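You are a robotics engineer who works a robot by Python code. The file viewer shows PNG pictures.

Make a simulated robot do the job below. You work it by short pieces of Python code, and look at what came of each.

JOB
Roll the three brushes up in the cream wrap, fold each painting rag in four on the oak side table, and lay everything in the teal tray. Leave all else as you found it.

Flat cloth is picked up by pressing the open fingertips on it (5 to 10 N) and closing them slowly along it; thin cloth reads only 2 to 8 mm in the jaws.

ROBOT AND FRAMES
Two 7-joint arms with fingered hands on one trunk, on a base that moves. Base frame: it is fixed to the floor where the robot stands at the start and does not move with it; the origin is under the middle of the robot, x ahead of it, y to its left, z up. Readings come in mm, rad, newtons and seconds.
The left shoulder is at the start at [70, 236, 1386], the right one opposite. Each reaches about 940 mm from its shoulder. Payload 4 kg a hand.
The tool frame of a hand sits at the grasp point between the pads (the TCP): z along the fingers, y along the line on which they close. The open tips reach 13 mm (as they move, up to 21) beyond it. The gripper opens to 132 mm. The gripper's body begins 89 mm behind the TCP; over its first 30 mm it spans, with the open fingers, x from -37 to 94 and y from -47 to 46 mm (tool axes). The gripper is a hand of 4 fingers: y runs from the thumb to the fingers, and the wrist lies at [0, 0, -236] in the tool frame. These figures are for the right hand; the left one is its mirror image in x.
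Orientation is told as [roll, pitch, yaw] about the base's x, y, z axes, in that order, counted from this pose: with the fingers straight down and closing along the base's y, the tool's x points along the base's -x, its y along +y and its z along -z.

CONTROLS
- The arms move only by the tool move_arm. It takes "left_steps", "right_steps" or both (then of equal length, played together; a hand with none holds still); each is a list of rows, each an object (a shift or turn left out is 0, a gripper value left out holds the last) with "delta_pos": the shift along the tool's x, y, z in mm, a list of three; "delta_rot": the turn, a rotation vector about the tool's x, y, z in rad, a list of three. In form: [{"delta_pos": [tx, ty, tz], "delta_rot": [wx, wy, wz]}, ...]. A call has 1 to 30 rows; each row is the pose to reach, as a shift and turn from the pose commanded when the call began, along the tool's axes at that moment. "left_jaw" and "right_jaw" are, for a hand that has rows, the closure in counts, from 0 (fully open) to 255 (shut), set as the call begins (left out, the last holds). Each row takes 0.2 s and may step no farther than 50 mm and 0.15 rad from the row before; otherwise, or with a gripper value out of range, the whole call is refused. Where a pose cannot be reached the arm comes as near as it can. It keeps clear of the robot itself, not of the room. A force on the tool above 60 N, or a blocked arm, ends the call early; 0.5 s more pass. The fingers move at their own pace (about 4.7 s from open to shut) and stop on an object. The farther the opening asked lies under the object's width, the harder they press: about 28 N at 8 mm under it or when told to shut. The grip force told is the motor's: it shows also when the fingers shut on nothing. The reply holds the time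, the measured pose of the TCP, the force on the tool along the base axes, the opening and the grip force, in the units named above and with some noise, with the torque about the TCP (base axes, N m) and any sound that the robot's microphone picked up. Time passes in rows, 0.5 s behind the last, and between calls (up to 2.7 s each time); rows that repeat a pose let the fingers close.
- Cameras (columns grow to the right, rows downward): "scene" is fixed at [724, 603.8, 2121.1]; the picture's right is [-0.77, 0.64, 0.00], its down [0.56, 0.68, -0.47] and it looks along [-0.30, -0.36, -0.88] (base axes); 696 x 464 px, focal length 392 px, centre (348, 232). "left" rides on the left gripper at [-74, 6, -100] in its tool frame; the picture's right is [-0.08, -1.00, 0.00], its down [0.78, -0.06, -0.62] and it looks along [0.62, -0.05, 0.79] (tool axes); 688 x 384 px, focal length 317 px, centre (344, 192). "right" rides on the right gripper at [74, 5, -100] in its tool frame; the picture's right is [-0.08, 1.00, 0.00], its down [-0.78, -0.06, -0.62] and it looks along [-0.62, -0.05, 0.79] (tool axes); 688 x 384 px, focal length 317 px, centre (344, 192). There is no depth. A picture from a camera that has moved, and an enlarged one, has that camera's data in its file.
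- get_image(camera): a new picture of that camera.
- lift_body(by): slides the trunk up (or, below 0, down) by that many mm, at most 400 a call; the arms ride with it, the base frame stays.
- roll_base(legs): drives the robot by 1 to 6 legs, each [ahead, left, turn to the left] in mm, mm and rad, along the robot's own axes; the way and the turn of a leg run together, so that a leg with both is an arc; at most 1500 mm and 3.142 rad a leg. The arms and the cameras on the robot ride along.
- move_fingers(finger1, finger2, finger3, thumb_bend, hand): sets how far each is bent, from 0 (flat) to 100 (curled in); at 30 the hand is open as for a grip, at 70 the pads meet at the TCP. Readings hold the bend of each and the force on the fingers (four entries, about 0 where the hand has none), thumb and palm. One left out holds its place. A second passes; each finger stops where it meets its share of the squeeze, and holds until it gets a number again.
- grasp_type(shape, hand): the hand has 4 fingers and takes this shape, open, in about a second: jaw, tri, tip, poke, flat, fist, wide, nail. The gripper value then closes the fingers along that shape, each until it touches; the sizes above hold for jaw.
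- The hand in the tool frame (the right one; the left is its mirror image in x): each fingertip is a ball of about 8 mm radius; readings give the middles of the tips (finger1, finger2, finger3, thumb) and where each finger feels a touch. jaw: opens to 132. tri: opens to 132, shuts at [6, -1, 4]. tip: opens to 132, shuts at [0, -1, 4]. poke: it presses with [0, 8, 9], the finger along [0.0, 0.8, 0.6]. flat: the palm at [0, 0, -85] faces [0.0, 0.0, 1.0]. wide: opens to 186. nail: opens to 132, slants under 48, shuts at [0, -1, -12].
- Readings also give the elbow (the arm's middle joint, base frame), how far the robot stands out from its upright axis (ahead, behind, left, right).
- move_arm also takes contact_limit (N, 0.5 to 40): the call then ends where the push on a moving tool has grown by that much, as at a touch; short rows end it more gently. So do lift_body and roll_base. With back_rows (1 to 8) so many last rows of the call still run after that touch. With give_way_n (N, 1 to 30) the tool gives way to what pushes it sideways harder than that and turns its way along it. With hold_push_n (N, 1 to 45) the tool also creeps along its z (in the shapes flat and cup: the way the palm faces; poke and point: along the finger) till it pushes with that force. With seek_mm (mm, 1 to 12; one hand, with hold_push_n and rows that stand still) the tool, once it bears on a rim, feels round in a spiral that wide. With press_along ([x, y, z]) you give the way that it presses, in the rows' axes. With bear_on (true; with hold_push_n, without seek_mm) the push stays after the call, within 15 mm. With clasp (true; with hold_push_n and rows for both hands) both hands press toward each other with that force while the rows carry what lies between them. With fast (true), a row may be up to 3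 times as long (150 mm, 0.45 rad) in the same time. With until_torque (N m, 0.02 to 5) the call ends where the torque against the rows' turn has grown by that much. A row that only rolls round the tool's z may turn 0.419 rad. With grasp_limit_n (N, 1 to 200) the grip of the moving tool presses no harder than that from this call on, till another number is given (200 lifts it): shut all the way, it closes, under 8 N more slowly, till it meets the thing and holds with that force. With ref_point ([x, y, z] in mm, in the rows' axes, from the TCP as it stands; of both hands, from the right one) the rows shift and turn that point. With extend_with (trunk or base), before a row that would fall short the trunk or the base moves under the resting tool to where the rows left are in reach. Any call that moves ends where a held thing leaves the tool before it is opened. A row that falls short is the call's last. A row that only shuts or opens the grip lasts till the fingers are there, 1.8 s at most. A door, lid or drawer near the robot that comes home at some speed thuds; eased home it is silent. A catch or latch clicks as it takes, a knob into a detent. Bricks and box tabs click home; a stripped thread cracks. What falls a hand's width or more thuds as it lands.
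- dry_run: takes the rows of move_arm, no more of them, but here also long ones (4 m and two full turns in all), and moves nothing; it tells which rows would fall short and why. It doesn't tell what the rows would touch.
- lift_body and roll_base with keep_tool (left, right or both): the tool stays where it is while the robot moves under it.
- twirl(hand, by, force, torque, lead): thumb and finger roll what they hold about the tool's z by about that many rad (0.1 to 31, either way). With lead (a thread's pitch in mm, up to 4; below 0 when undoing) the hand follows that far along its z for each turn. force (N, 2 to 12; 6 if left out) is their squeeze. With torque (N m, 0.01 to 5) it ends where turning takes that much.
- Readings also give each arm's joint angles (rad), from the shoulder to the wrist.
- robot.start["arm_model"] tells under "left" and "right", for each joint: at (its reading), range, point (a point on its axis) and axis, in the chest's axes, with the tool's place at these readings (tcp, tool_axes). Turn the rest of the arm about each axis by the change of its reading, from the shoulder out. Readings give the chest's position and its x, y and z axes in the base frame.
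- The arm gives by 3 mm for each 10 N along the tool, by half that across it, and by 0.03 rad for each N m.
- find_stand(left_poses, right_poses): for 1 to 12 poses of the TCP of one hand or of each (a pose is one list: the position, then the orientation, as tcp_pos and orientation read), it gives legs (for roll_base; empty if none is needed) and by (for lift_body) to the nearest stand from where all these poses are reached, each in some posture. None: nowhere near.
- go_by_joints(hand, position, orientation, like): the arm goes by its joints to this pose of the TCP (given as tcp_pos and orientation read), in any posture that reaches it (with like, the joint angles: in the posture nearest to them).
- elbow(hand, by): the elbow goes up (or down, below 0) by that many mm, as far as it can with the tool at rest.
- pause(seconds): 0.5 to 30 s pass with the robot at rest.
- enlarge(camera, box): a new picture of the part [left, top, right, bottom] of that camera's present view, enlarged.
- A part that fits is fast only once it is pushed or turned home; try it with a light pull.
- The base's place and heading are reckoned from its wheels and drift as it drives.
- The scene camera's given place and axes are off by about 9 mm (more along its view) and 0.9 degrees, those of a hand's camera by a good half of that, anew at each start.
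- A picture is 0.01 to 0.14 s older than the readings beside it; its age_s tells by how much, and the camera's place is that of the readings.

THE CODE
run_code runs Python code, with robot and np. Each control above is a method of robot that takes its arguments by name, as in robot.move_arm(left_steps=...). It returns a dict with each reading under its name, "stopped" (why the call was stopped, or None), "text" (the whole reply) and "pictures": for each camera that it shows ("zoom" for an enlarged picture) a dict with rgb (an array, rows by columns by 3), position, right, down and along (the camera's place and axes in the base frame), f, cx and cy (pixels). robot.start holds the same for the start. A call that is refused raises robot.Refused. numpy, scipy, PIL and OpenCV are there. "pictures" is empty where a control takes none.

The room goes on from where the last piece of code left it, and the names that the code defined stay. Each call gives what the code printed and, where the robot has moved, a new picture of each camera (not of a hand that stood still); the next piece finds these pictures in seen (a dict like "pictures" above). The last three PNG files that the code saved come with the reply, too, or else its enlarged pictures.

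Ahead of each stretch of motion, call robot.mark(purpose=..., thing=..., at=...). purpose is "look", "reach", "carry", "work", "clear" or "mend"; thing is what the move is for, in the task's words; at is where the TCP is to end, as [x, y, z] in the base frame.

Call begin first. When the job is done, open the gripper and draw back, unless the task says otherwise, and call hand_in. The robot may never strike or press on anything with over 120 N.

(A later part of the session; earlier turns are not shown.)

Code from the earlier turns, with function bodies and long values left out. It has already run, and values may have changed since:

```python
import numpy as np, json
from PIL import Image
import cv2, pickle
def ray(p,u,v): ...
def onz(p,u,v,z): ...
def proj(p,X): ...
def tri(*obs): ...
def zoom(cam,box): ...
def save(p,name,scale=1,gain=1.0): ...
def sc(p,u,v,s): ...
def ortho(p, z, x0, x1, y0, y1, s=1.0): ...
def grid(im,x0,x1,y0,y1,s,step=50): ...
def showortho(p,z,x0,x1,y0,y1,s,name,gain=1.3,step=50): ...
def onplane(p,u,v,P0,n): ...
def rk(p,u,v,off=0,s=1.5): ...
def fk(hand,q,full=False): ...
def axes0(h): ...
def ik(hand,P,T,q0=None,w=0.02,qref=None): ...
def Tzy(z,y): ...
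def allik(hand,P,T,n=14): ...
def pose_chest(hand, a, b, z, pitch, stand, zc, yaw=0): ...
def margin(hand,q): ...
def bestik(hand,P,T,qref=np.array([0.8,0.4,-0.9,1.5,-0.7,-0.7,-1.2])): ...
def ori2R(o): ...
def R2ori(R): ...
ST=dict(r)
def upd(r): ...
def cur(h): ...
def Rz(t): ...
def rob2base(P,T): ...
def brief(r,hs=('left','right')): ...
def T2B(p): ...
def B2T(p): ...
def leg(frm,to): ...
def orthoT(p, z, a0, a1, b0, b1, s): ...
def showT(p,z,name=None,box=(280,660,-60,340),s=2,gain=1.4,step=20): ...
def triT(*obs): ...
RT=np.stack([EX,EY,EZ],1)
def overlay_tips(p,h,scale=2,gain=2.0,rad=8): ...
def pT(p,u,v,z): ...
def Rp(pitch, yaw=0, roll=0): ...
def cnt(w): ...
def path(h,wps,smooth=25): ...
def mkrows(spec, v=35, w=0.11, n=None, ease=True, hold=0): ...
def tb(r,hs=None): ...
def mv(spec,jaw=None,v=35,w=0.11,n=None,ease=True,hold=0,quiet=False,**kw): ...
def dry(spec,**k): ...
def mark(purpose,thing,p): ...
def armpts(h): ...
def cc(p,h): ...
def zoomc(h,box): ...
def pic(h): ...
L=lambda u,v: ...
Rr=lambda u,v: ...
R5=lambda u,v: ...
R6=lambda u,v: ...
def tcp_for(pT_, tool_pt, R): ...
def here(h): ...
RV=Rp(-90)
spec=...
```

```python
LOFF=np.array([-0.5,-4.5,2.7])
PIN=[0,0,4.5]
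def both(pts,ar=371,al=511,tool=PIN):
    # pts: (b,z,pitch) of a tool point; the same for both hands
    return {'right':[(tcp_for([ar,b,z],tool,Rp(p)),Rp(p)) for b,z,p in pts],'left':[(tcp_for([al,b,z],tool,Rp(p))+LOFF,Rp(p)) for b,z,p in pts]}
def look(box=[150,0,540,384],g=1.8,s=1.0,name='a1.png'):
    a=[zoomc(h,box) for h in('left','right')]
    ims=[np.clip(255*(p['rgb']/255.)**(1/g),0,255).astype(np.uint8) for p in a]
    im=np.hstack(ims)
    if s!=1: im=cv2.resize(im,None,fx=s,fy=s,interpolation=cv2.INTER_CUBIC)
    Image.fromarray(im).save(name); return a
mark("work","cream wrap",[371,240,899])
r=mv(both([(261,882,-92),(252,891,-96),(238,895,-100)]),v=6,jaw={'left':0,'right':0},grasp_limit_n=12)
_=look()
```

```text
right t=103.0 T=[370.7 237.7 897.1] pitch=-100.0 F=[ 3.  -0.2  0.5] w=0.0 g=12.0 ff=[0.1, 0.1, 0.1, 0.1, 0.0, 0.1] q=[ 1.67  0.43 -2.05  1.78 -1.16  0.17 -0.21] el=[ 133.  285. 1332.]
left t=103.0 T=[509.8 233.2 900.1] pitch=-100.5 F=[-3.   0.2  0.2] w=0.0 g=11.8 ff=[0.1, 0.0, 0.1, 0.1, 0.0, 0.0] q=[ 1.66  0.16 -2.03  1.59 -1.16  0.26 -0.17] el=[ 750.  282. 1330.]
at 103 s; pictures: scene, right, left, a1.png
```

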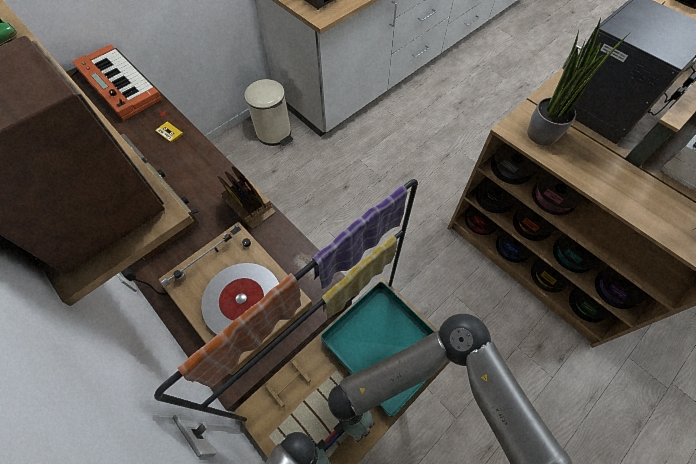

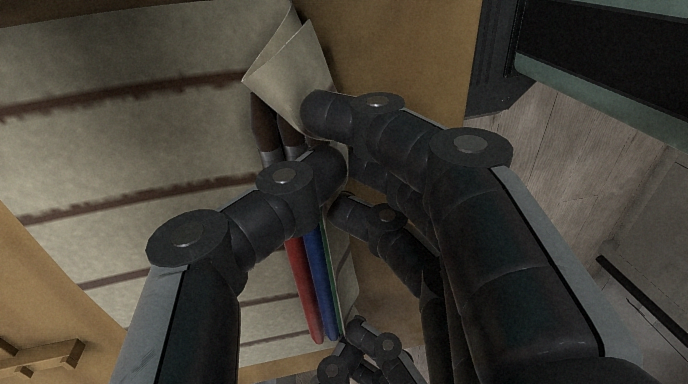

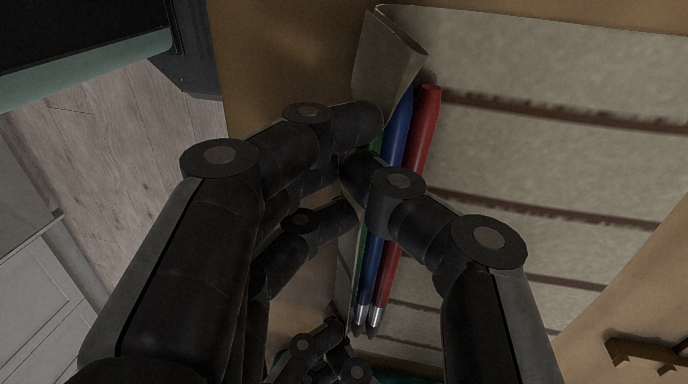

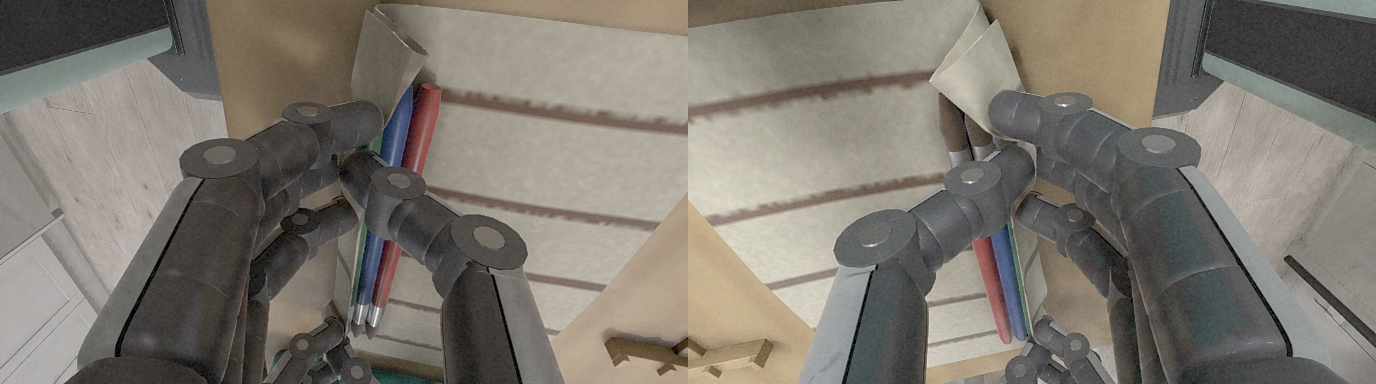

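```python
def segdist2(p,a,b):
    t=np.clip((p-a)@(b-a)/((b-a)@(b-a)),0,1); return np.linalg.norm(p-(a+t*(b-a)))
def wallclear(pts=None):
    if pts is None: pts=armpts('left')
    c=[np.array([a,150.]) for a in np.linspace(616,716,6)]+[np.array([616.,b]) for b in np.linspace(-50,150,9)]
    return round(min(min(segdist2(x,pts[i][:2],pts[i+1][:2]+1e-3) for x in c) for i in range(len(pts)-1))-48,1)
print(wallclear())
r=mv(both([(226,893,-96),(214,888,-92)],372.5,509.5),v=5)
print(wallclear())
_=look()
```

```text
33.0
right t=108.2 T=[371.9 213.5 892.3] pitch=-92.3 F=[ 2.1 -0.2  0.4] w=0.0 g=11.9 ff=[0.0, 0.0, 0.0, 0.0, 0.2, 0.0] q=[ 1.68  0.43 -2.06  1.81 -1.12  0.03 -0.2 ] el=[ 132.  286. 1333.]
left t=108.2 T=[509.6 209.4 894.4] pitch=-92.0 F=[-2.2 -0.1  0.4] w=0.0 g=12.2 ff=[0.1, 0.1, 0.0, 0.1, 0.1, 0.0] q=[ 1.67  0.16 -2.04  1.64 -1.12  0.1  -0.13] el=[ 753.  283. 1332.]
39.4
at 109 s; pictures: scene, right, left, a1.png
```

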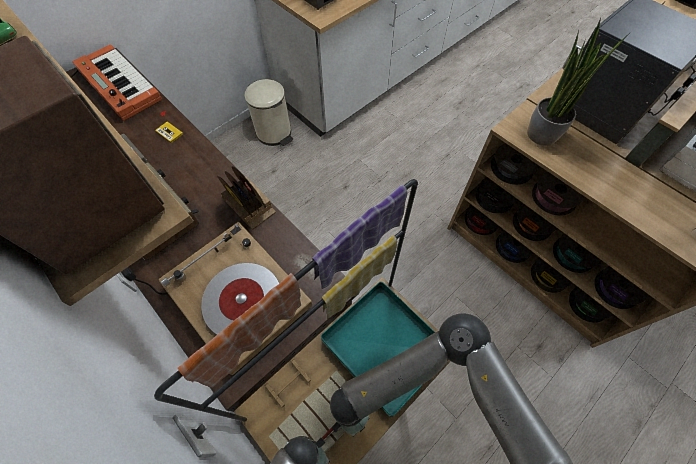

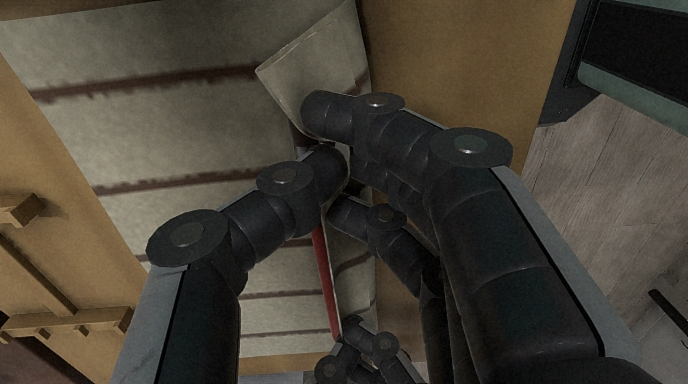

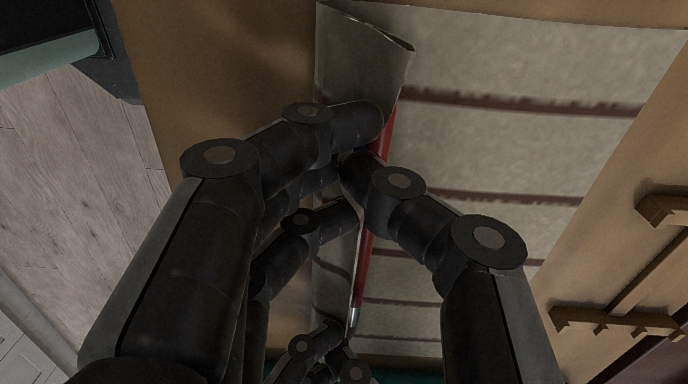

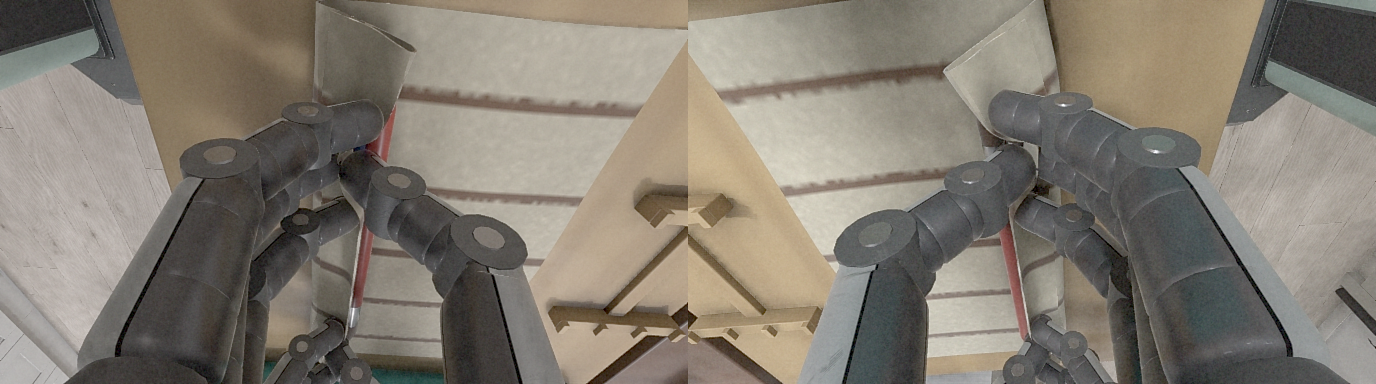

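```python
r=mv(both([(204,886,-92)],373.5,508.5),v=4)
r=mv(both([(192,886,-92)],373.5,508.5),jaw={'left':22,'right':22},n=5,ease=False,hold=1)
print(wallclear())
_=look()
```

```text
right t=111.6 T=[373.8 204.3 890.5] pitch=-91.8 F=[ 0.8 -0.1  0.3] w=0.0 g=12.2 ff=[0.1, 0.0, 0.1, 0.0, 0.0, 0.0] q=[ 1.67  0.42 -2.06  1.78 -1.12  0.03 -0.21] el=[ 136.  285. 1331.]
left t=111.6 T=[508.5 199.1 893.2] pitch=-92.0 F=[-0.5  0.   0.1] w=0.0 g=12.1 ff=[0.0, 0.0, 0.0, 0.1, 0.0, 0.0] q=[ 1.66  0.15 -2.04  1.6  -1.12  0.11 -0.16] el=[ 748.  282. 1331.]
right t=112.9 T=[373.5 190.8 891. ] pitch=-91.9 F=[-0.4  0.1  0.3] w=22.6 g=0.1 ff=[0.1, 0.0, 0.0, 0.1, 0.0, 0.0] q=[ 1.67  0.41 -2.06  1.73 -1.12  0.05 -0.25] el=[ 140.  283. 1332.]
left t=112.9 T=[507.8 186.7 893.7] pitch=-91.7 F=[0.  0.4 0. ] w=20.4 g=0.0 ff=[0.1, 0.0, 0.0, 0.0, 0.0, 0.0] q=[ 1.66  0.14 -2.05  1.56 -1.11  0.13 -0.19] el=[ 746.  282. 1331.]
28.2
at 113 s; pictures: scene, right, left, a1.png
```

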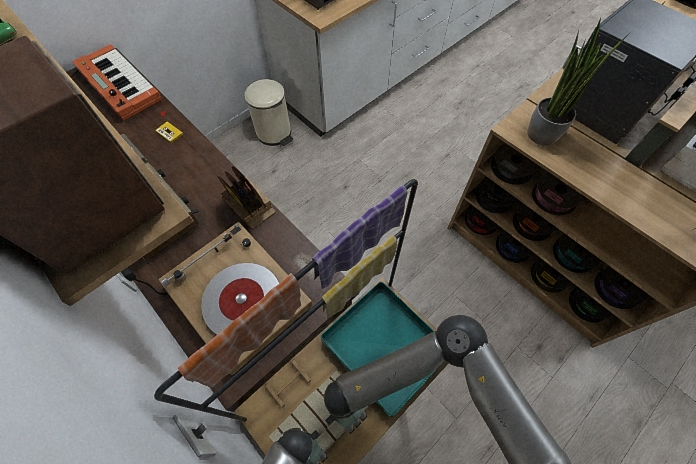

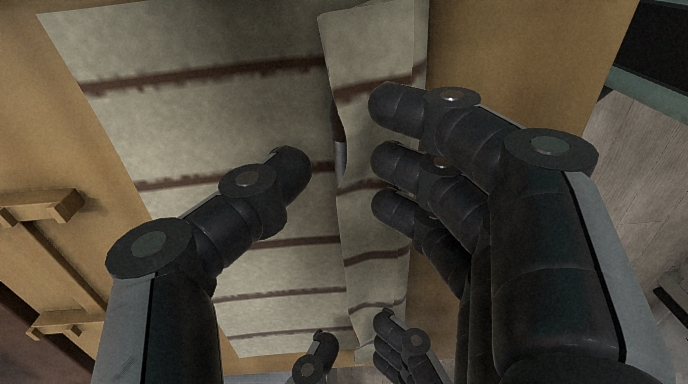

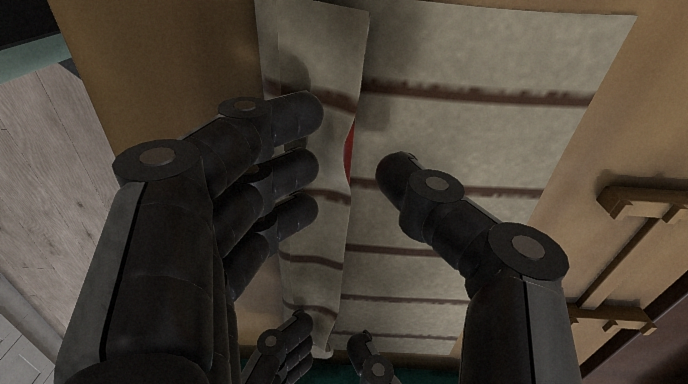

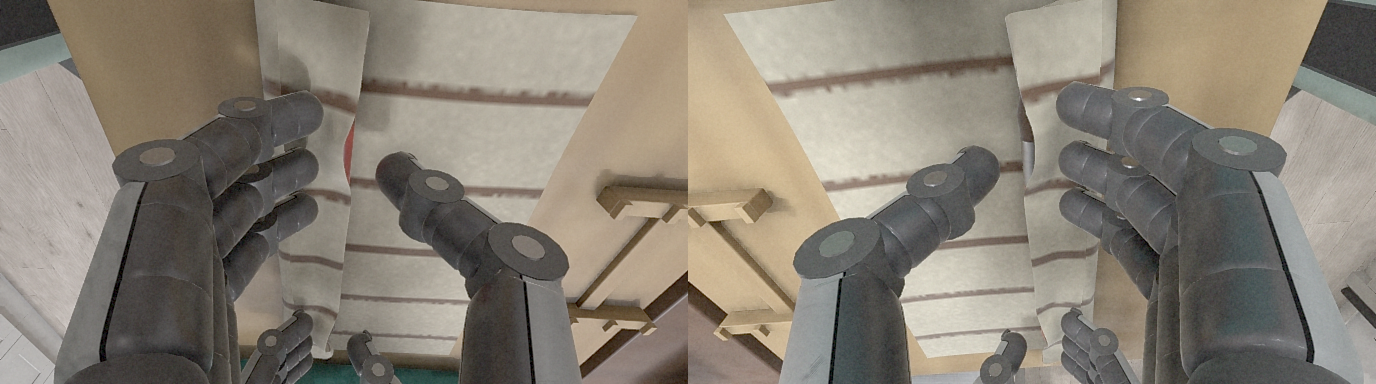

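```python
Za=zoomc('left',[220,0,420,200]);Zb=zoomc('right',[280,0,480,200]);save(Za,'a2.png',1.5,2);save(Zb,'a3.png',1.5,1.8)
Image.fromarray(np.hstack([showT(pic('left'),878,box=(290,620,130,280),s=2.4,step=20,gain=1.8),showT(pic('right'),878,box=(290,620,130,280),s=2.4,step=20)])).save('a1.png')
```

```text
at 113 s; pictures: a2.png, a3.png, a1.png
```

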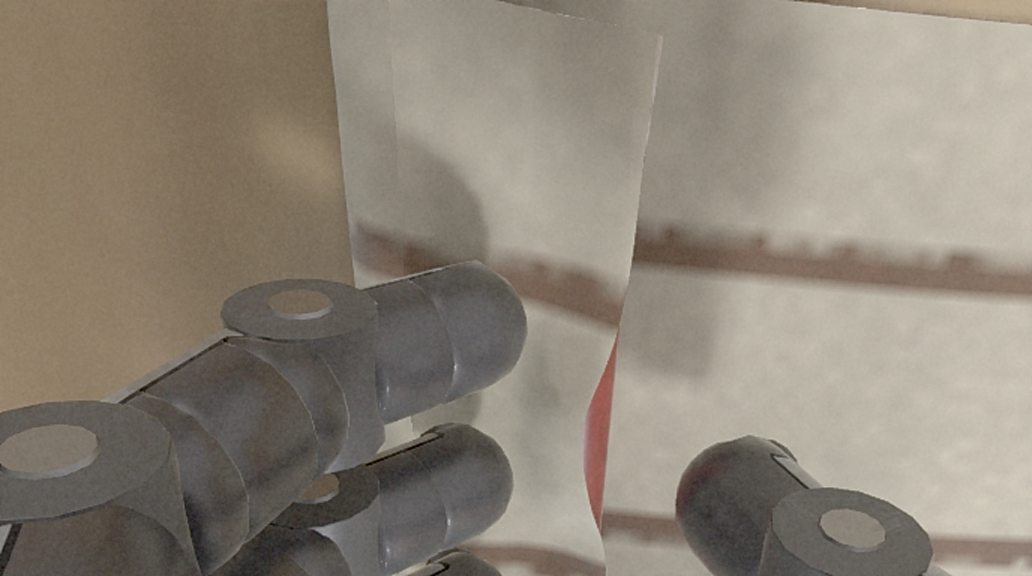

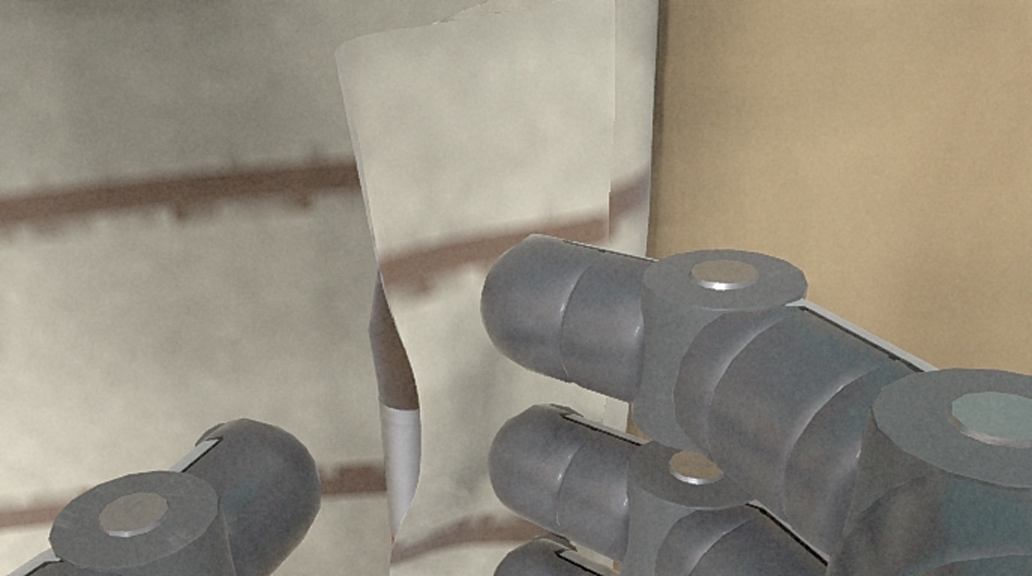

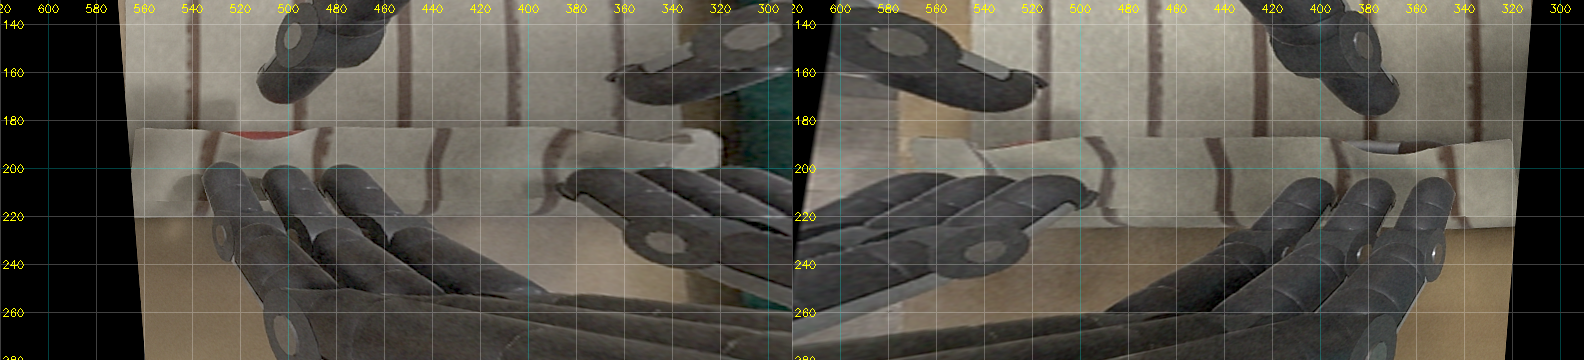

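```python
def toolcam(h):
    p=pic(h); P,R=cur(h); q=dict(p); q['position']=R.T@(p['position']-P)
    for k in('right','down','along'): q[k]=R.T@np.array(p[k])
    return q
TC=toolcam('right')
def hub(u,v,x): return onplane(TC,u,v,np.array([x,0,0.]),np.array([1,0,0.])).round(1)
for w,k1,k2,t1,t2 in [(22,(453,96),(548,146),(247,181),(149,246)),(0,(378,102),(470,146),(284,176),(187,235)),(7,(429,96),(519,144),(270,175),(173,237)),(35,(470,96),(570,148),(232,181),(133,248)),(86,(549,96),(641,159),(169,188),(86,268)),(132,(589,97),(632,157),(120,191),(110,259))]:
    print(w,'finger',hub(*k1,34.5),hub(*k2,35.5),'thumb',hub(*t1,11.5),hub(*t2,12.5))
print('knuckle rim w22',hub(426,101,33.5),hub(481,100,33.5),hub(502,143,34.5),hub(598,156,34.5))
for stand,zc in [((486,693),1313),((486,693),1400)]:
  for h,a in(('left',505),('right',377)):
    for b,z,p in [(200,895,-45),(60,895,-45),(200,895,-35),(60,895,-35)]:
        P,T=pose_chest(h,a,b,z,p,stand,zc); q,e,er=bestik(h,P,T,np.array(ST[h+'_joint angles'])); pts=[np.array([x[1]+stand[0],stand[1]-x[0],x[2]+zc]).round() for x in fk(h,q,True)[2][3:]]
        print(h,b,p,round(e,1),q,pts[0],wallclear(pts) if h=='left' else '')
```

```text
22 finger [ 34.5  35.1 -16.7] [ 35.5  45.5 -47.9] thumb [ 11.5 -29.7 -19. ] [ 12.5 -48.6 -47.1]
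0 finger [ 34.5  14.  -17. ] [ 35.5  30.6 -45.9] thumb [ 11.5 -17.5 -17.5] [ 12.5 -39.8 -43.8]
7 finger [ 34.5  28.7 -15.4] [ 35.5  40.4 -46.4] thumb [ 11.5 -22.5 -16.3] [ 12.5 -43.4 -44.3]
35 finger [ 34.5  39.5 -17.6] [ 35.5  49.1 -49.1] thumb [ 11.5 -34.9 -18.4] [ 12.5 -52.8 -47.5]
86 finger [ 34.5  59.1 -21.5] [ 35.5  58.8 -54.4] thumb [ 11.5 -55.7 -20.1] [ 12.5 -61.6 -53.5]
132 finger [ 34.5  68.  -23.9] [ 35.5  57.8 -53.6] thumb [ 11.5 -72.6 -20.1] [ 12.5 -57.  -50.9]
knuckle rim w22 [ 33.5  27.7 -16.4] [ 33.5  42.4 -18.5] [ 34.5  38.2 -43.9] [ 34.5  53.6 -51.1]
left 200 -45 0.1 [ 1.65 -0.1  -2.3   1.97 -1.29 -0.88  0.64] [ 662.  283. 1320.] 85.1
left 60 -45 0.0 [ 1.57  0.14 -2.17  1.61 -0.87 -0.8  -0.15] [ 741.  279. 1298.] 50.0
left 200 -35 0.4 [ 1.63 -0.35 -2.49  1.93 -1.47 -0.93  1.06] [ 582.  306. 1309.] 111.7
left 60 -35 0.0 [ 1.49  0.15 -2.17  1.64 -0.8  -1.07 -0.2 ] [ 747.  281. 1270.] 61.6
right 200 -45 0.2 [ 1.57  0.28 -2.25  2.12 -1.23 -1.1   0.35] [ 177.  286. 1294.] 
right 60 -45 0.0 [ 1.57  0.42 -2.17  1.76 -0.71 -0.86 -0.4 ] [ 132.  298. 1295.] 
right 200 -35 0.0 [ 1.23  0.52 -1.98  2.12 -1.03 -1.51 -0.19] [ 100.  333. 1197.] 
right 60 -35 0.0 [ 1.46  0.48 -2.17  1.8  -0.39 -1.11 -0.68] [ 112.  310. 1261.] 
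left 200 -45 0.0 [ 1.23  0.16 -2.09  1.76 -1.07 -1.22  0.01] [ 749.  304. 1270.] 108.9
left 60 -45 0.0 [ 1.35  0.14 -2.17  1.43 -0.63 -0.87 -0.41] [ 742.  291. 1309.] 48.7
left 200 -35 0.0 [ 1.17  0.11 -2.16  1.72 -1.07 -1.44  0.08] [ 733.  312. 1250.] 114.9
left 60 -35 0.0 [ 1.25  0.19 -2.18  1.45 -0.32 -1.11 -0.68] [ 759.  303. 1277.] 66.1
right 200 -45 0.0 [ 1.24  0.52 -2.18  1.96 -0.34 -1.27 -0.72] [  97.  336. 1281.] 
right 60 -45 0.0 [ 1.35  0.4  -2.17  1.58 -0.43 -0.9  -0.67] [ 137.  308. 1310.] 
right 200 -35 0.2 [ 1.36  0.18 -2.46  1.88 -0.83 -1.4   0.13] [ 205.  293. 1305.] 
right 60 -35 0.0 [ 1.21  0.45 -2.18  1.58  0.06 -1.07 -1.09] [ 120.  329. 1271.]
at 113 s; pictures: none, as the robot has not moved
```

```python
FP=np.array([[0,19,4.5],[0,37,-15],[0,48,-46.]]); FS=np.r_[0,np.cumsum(np.linalg.norm(np.diff(FP,axis=0),axis=1))]
def fpt(s):
    if s<0: return FP[0]+(FP[1]-FP[0])/FS[1]*s
    return np.array([np.interp(s,FS,FP[:,k]) for k in range(3)])
def rollpose(s,bc,top,half=11.5,rad=7):
    p=float(np.interp(s,[12,42],[-48,-69])); R=Rp(p)
    t=tcp_for([0,bc,top+9],fpt(s),R)
    ss=np.linspace(0,FS[-1],60); W=np.array([t+RT.T@R@fpt(x) for x in ss])
    rr=8.3+1.2*np.exp(-((ss-FS[1])/7)**2)+1.5*np.exp(-((ss-FS[2])/7)**2)
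    dx=np.maximum(np.abs(W[:,1]-bc)-half,0); ok=dx<rr+rad
    need=(top-rad)+np.sqrt(((rr+rad)**2-dx**2)[ok])-W[ok,2]
    t[2]+=need.max(); return t,R
def rollspec(lst,ar=378,al=506,dz=0):
    o={'right':[],'left':[]}
    for s,bc,top in lst:
        t,R=rollpose(s,bc,top)
        o['right'].append((t+[ar,0,dz],R)); o['left'].append((t+[al,0,dz]+LOFF,R))
    return o
for s in (0,10,20,30,40,50,60): print(s,rollpose(s,207-s,875)[0])
sp=rollspec([(2,207,875)],dz=7)
dry(sp)
mark("reach","cream wrap",sp['right'][0][0])
up={h:[(here(h)[0]+[0,1,7],None)]+sp[h] for h in sp}
r=mv(up,v=10,w=0.09)
_=look()
```

```text
0 [ -0.   195.89 899.36]
10 [  0.   175.93 899.36]
20 [ -0.   154.74 896.91]
30 [ -0.   134.79 892.06]
40 [ -0.   118.08 886.49]
50 [ -0.   101.83 883.59]
60 [  0.    85.7  880.38]
right hand would fall short: row 9 (row 9: the arm would meet the other arm; short by 2.0 mm and 0.087 rad; another posture of the arm reaches the last pose; with extend_with the robot looks for a place from which the rows are in reach)
left fingertips at the last pose, as now bent (base frame): [[821.0, 547.0, 892.0], [798.0, 547.0, 892.0], [775.0, 546.0, 892.0], [799.0, 518.0, 920.0]]
right fingertips at the last pose, as now bent (base frame): [[647.0, 546.0, 890.0], [670.0, 547.0, 890.0], [693.0, 548.0, 889.0], [671.0, 519.0, 918.0]]
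STOPPED: stopped in row 11 (left hand): the arm was blocked (arm near the other arm); the commanded pose is now the measured one
right t=115.4 T=[376.7 193.3 904.7] pitch=-55.4 F=[0.  0.5 0.3] w=22.6 g=0.2 ff=[0.0, 0.1, 0.0, 0.1, 0.1, 0.0] q=[ 1.67  0.36 -2.19  2.14 -1.14 -0.83  0.21] el=[ 153.  279. 1328.]
left t=115.4 T=[506.3 189.  907.9] pitch=-55.4 F=[-0.  -0.3 -0.3] w=20.4 g=0.1 ff=[0.0, 0.0, 0.0, 0.0, 0.0, 0.0] q=[ 1.69  0.07 -2.16  1.98 -1.17 -0.69  0.32] el=[ 721.  281. 1338.]
at 115 s; pictures: scene, right, left, a1.png
```

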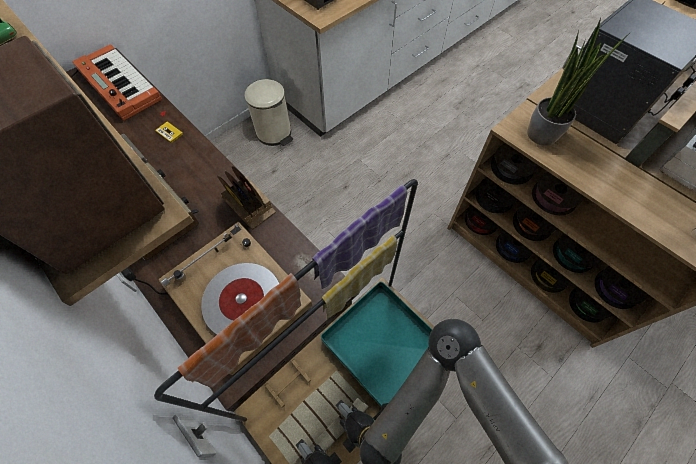

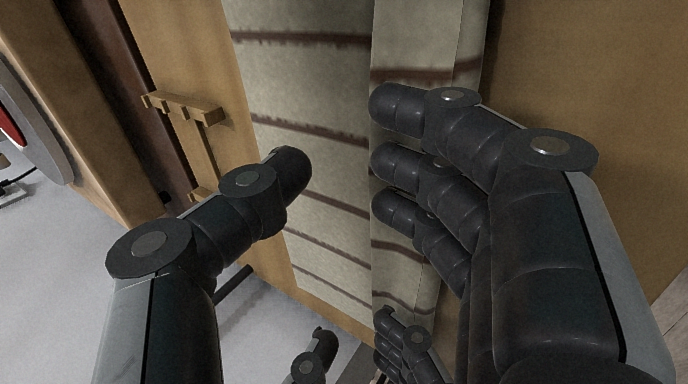

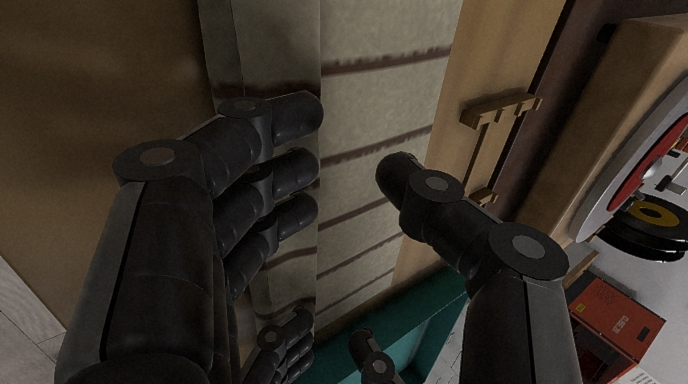

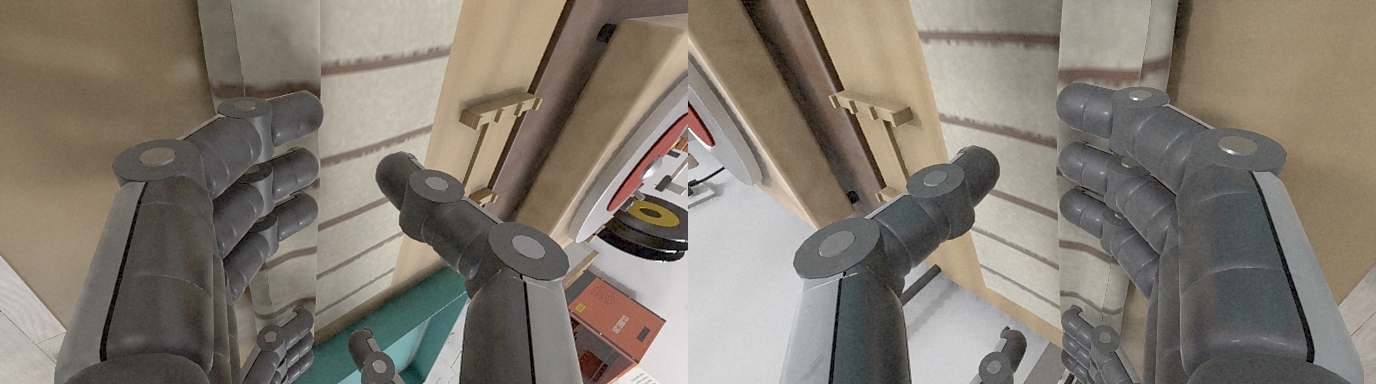

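```python
def splay(t,R,about,yaw):
    Q=Rz(np.radians(yaw)); return about+Q@(t-about), RT@Q@RT.T@R
def rollspec(lst,ar=378,al=508,dz=0,yaw=8):
    o={'right':[],'left':[]}
    for s,bc,top in lst:
        t,R=rollpose(s,bc,top); c=np.array([0,bc,top])
        t1,R1=splay(t,R,c,yaw); o['right'].append((t1+[ar,0,dz],R1))
        t1,R1=splay(t,R,c,-yaw); o['left'].append((t1+[al,0,dz]+LOFF,R1))
    return o
def ok(spec,**k):
    k={a:b for a,b in k.items() if a in('v','w','n','ease')}
    t=robot.dry_run(**mkrows(spec,**k))['text']
    good=t.startswith('every row')
    if not good: print(t)
    return good
def smv(spec,**k):
    assert ok(spec,**k),'dry run failed'
    return mv(spec,**k)
r=smv(rollspec([(2,207,875)],dz=6),v=8,w=0.06)
r=smv(rollspec([(2,207,875)],dz=-4),v=2,ease=False,contact_limit=1.5)
_=look()
```

```text
right t=116.9 T=[379.3 194.7 905.5] pitch=-48.3 F=[-0.3  0.   0.1] w=22.6 g=0.0 ff=[0.0, 0.1, 0.1, 0.0, 0.0, 0.0] q=[ 1.62  0.45 -2.23  2.2  -0.96 -1.06 -0.08] el=[ 123.  289. 1309.]
left t=116.9 T=[506.2 189.9 907.9] pitch=-48.4 F=[-0.  -0.7  0.1] w=20.4 g=0.0 ff=[0.0, 0.0, 0.1, 0.1, 0.1, 0.1] q=[ 1.69  0.09 -2.25  2.06 -1.05 -0.91  0.2 ] el=[ 730.  281. 1335.]
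STOPPED: stopped in row 6 (right hand): the force on the tool changed by as much as was asked; the commanded pose now lies on the row's line, as far along as the tool got
right t=118.7 T=[379.6 193.6 897.3] pitch=-48.4 F=[-0.3  0.   0.7] w=22.9 g=0.2 ff=[0.0, 0.0, 0.1, 0.0, 0.0, 0.0] q=[ 1.56  0.49 -2.19  2.18 -0.93 -1.08 -0.16] el=[ 111.  294. 1291.]
left t=118.7 T=[505.1 189.4 899.9] pitch=-48.4 F=[-0.1 -0.9 -0.3] w=20.4 g=0.1 ff=[0.1, 0.0, 0.0, 0.1, 0.0, 0.1] q=[ 1.63  0.12 -2.21  2.03 -1.08 -0.94  0.16] el=[ 739.  280. 1315.]
at 119 s; pictures: scene, right, left, a1.png
```

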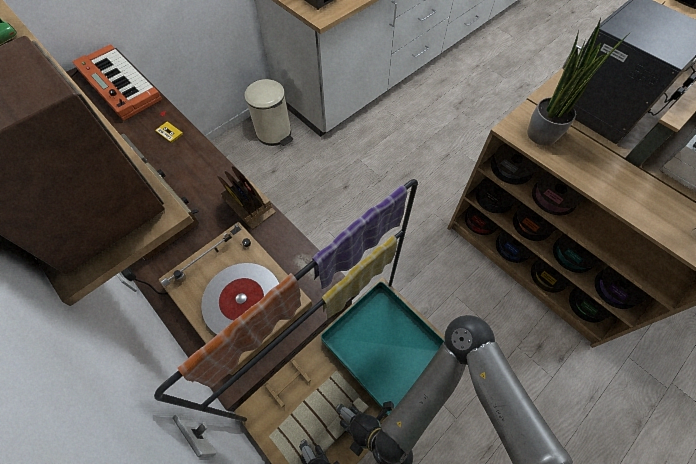

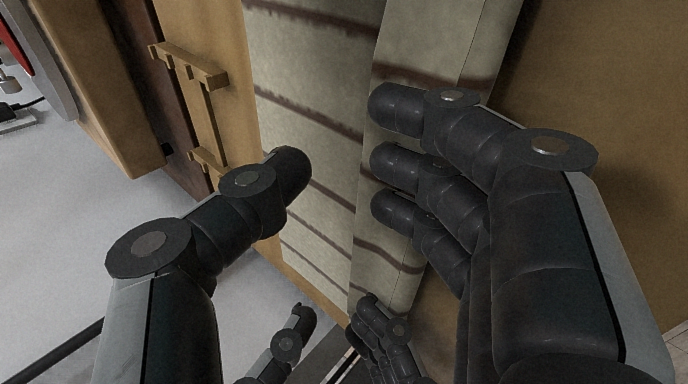

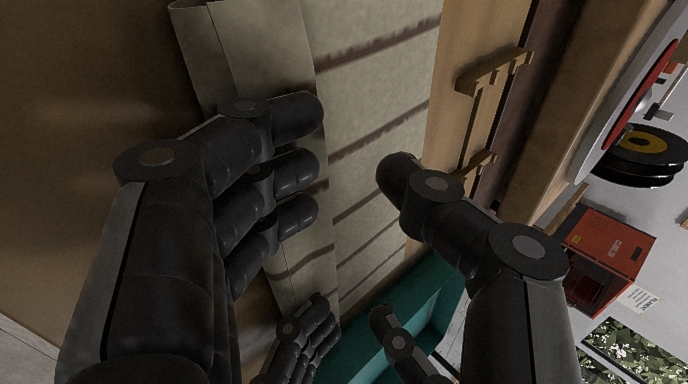

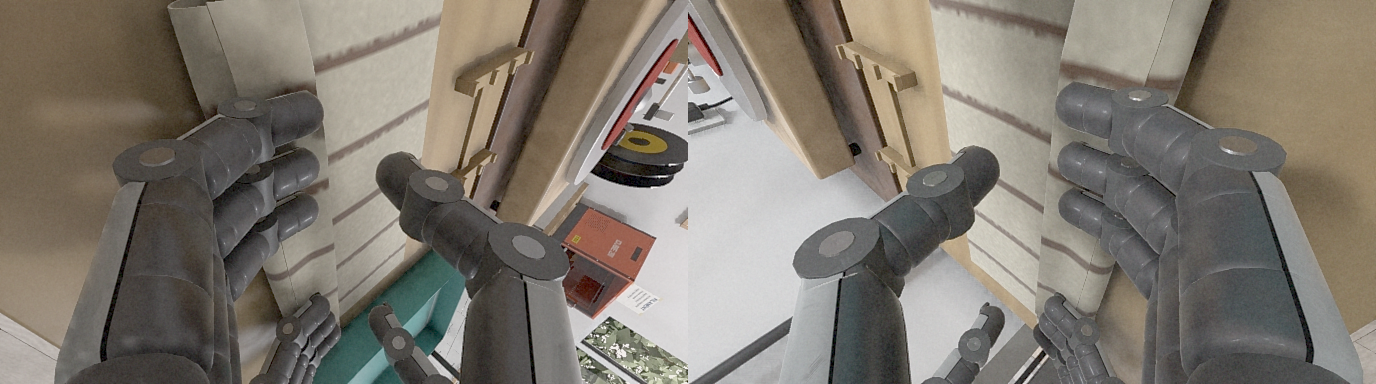

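```python
def downaxis(h): return (cur(h)[1].T@np.array([0,0,-1.])).round(3).tolist()
def relspec(lst,**k):
    # the stroke as shifts from where the hands are now (first entry = now)
    sp=rollspec(lst,**k); o={}
    for h in sp:
        d=B2T(cur(h)[0])-sp[h][0][0]; d[:2]=0
        o[h]=[(t+d,R) for t,R in sp[h][1:]]
    return o
sp=relspec([(s,209-s,873) for s in (2,8,14,20,26,32)])
mark("work","cream wrap",sp['right'][-1][0])
r=smv(sp,v=4,w=0.05,hold_push_n=3.5,press_along=downaxis('right'))
print(wallclear())
_=look()
save(zoom('scene',[240,350,400,464]),'a2.png',1.5,1.6)
```

```text
right t=122.6 T=[384.6 133.9 891.2] pitch=-62.0 F=[ 0.1 -0.4  2.6] w=22.9 g=0.0 ff=[0.0, 0.0, 0.0, 0.0, 0.1, 0.1] q=[ 1.64  0.48 -2.12  1.93 -0.9  -0.59 -0.35] el=[ 114.  292. 1317.]
left t=122.6 T=[501.4 128.9 893.1] pitch=-62.1 F=[ 0.4 -0.4  3.5] w=21.1 g=0.0 ff=[0.0, 0.0, 0.4, 0.0, 0.0, 0.0] q=[ 1.68  0.18 -2.15  1.77 -0.9  -0.49 -0.2 ] el=[ 760.  284. 1333.]
   > left_touch: [-, -, [23.2, 33.6, 4.2], -]
58.2
at 123 s; pictures: scene, right, left, a1.png, a2.png
```

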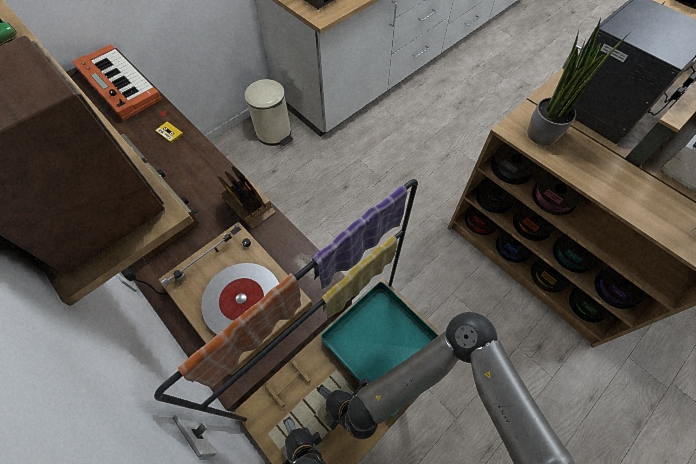

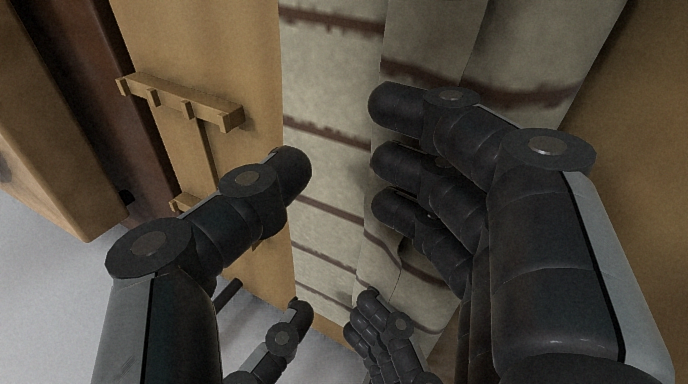

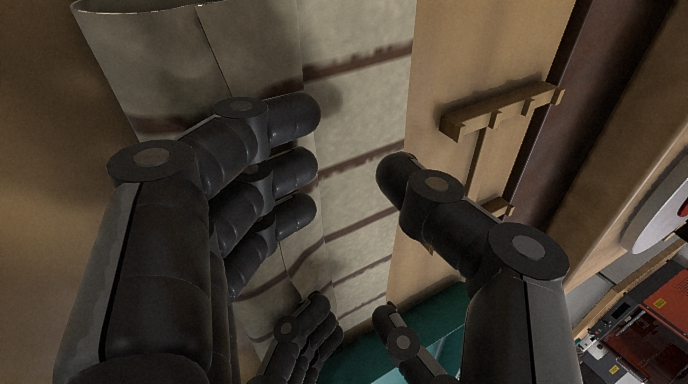

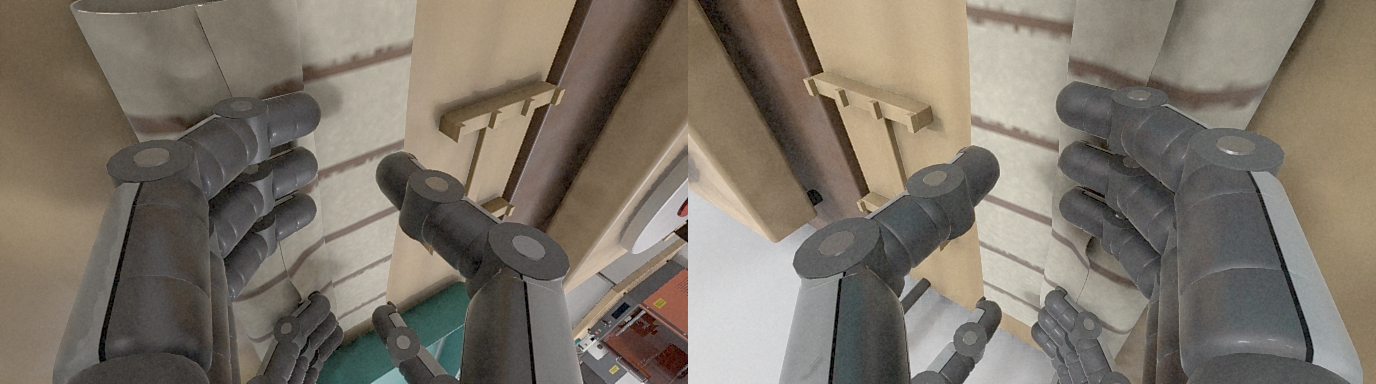

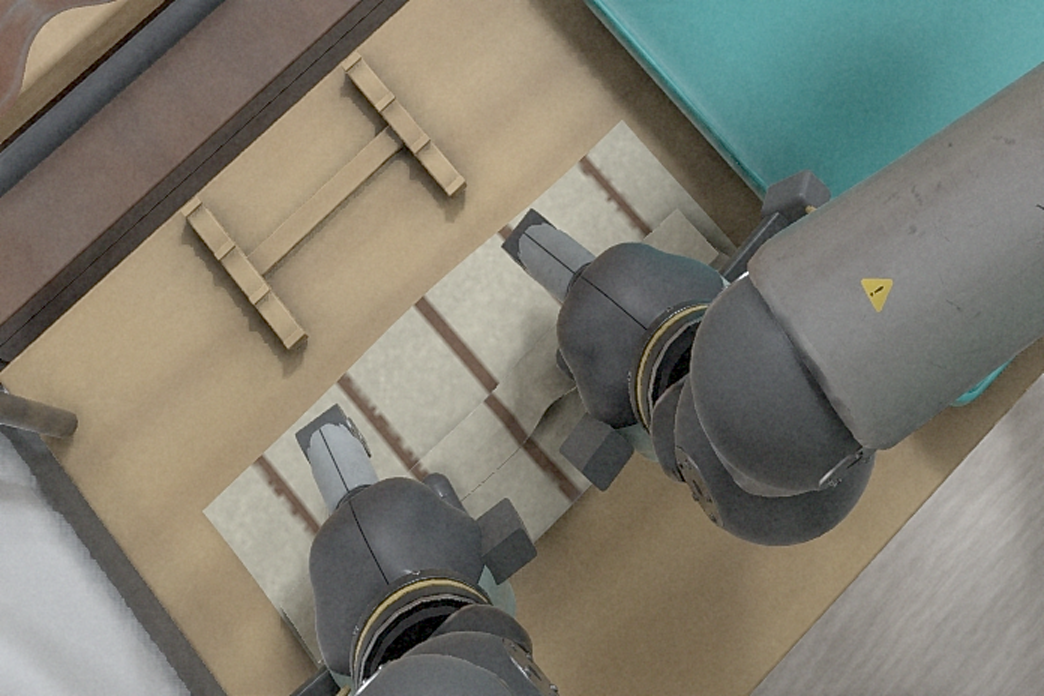

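```python
pl,pr=pic('left'),pic('right')
Image.fromarray(np.hstack([showT(pl,868,box=(290,620,40,260),s=2.3,step=20,gain=1.9),showT(pr,868,box=(290,620,40,260),s=2.3,step=20,gain=1.6)])).save('a1.png')
save(zoom('left',[60,0,360,170]),'a2.png',1.5,2.0)
save(zoom('right',[330,0,640,170]),'a3.png',1.5,2.0)
for h in('left','right'):
    P,R=cur(h); print([B2T(P+R@np.array(t)).round(1) for t in ST[h+'_fingertips']])
```

```text
[array([526.5, 139.9, 879.7]), array([503.4, 143.7, 878. ]), array([481. , 146.6, 878.1]), array([498.5, 109.3, 899.4])]
[array([359.9, 145.1, 878.4]), array([383. , 148.6, 877.7]), array([405.1, 152. , 877.9]), array([387.4, 114.1, 898.5])]
at 123 s; pictures: a1.png, a2.png, a3.png
```

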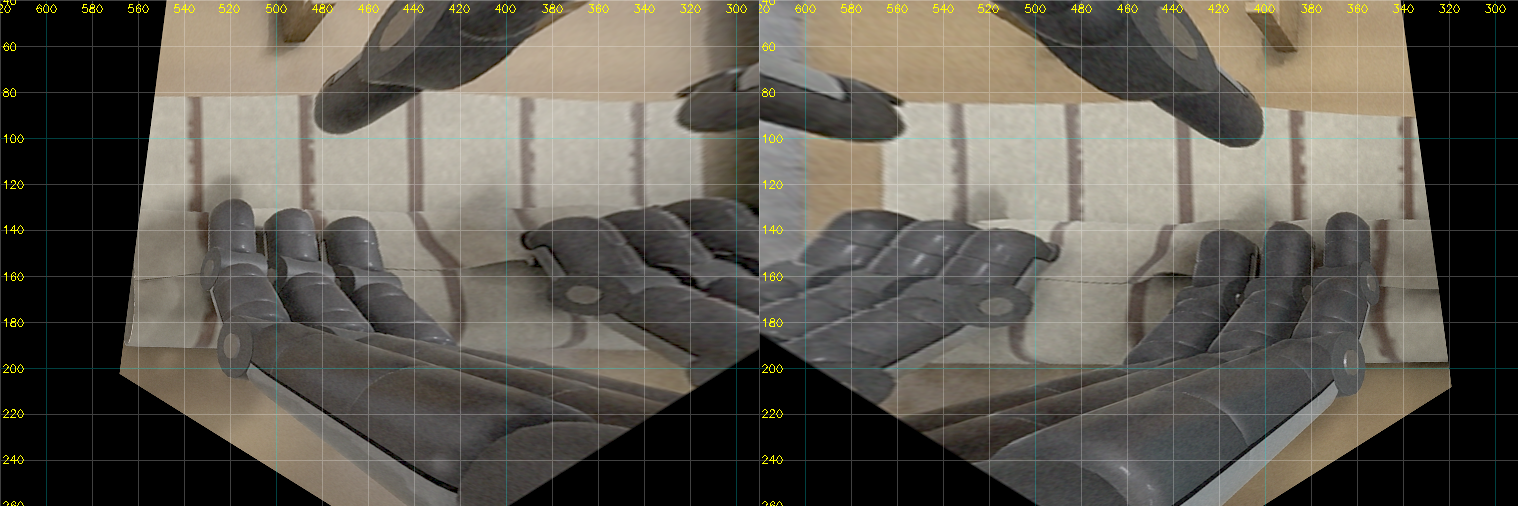

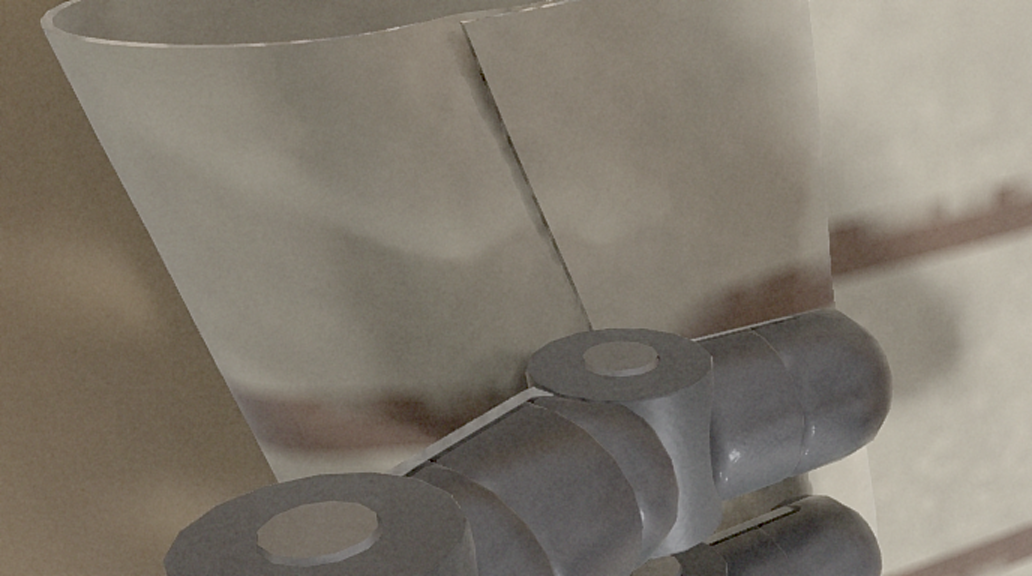

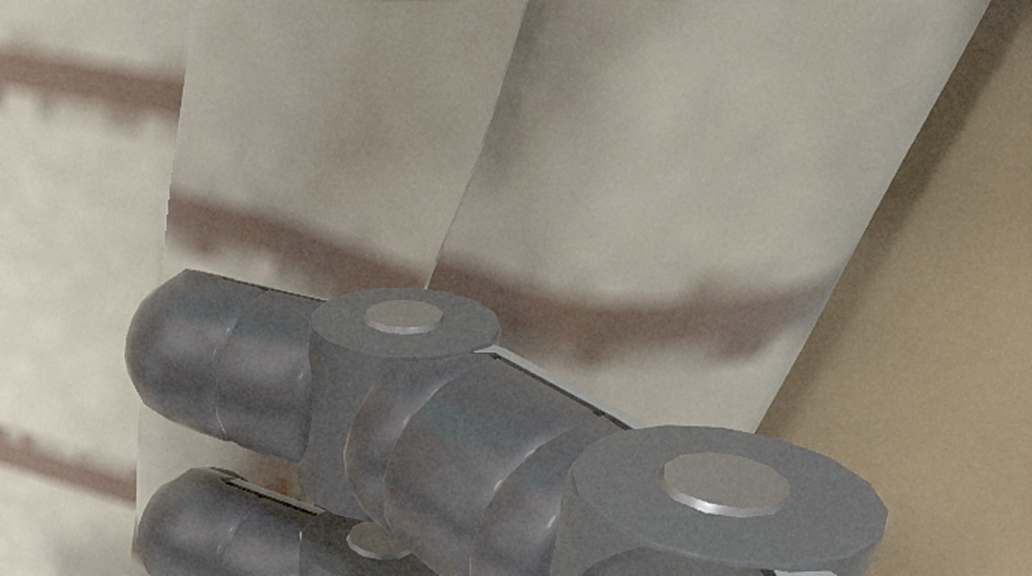

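```python
sp=relspec([(s,209-s,873) for s in (32,26,20,14,8,2,-3,-7)])
mark("mend","cream wrap",sp['right'][-1][0])
r=smv(sp,v=5,w=0.06,hold_push_n=3,press_along=downaxis('right'))
pl,pr=pic('left'),pic('right')
Image.fromarray(np.hstack([showT(pl,876,box=(290,620,100,300),s=2.3,step=20,gain=1.9),showT(pr,876,box=(290,620,100,300),s=2.3,step=20,gain=1.6)])).save('a1.png')
_=look(name='a2.png',box=[0,0,688,384])
```

```text
right t=126.7 T=[379.7 212.  897.5] pitch=-48.3 F=[1.1 0.4 7.9] w=23.7 g=0.0 ff=[0.1, 0.0, 0.0, 0.0, 0.1, 0.0] q=[ 1.51  0.5  -2.14  2.22 -1.02 -1.13 -0.1 ] el=[ 107.  297. 1276.]
left t=126.7 T=[506.3 207.6 898.9] pitch=-48.5 F=[-1.8  0.1  9.6] w=22.2 g=0.1 ff=[0.0, 0.0, 0.0, 0.1, 0.0, 0.1] q=[ 1.59  0.13 -2.18  2.07 -1.16 -0.98  0.21] el=[ 741.  281. 1302.]
at 127 s; pictures: scene, right, left, a1.png, a2.png
```

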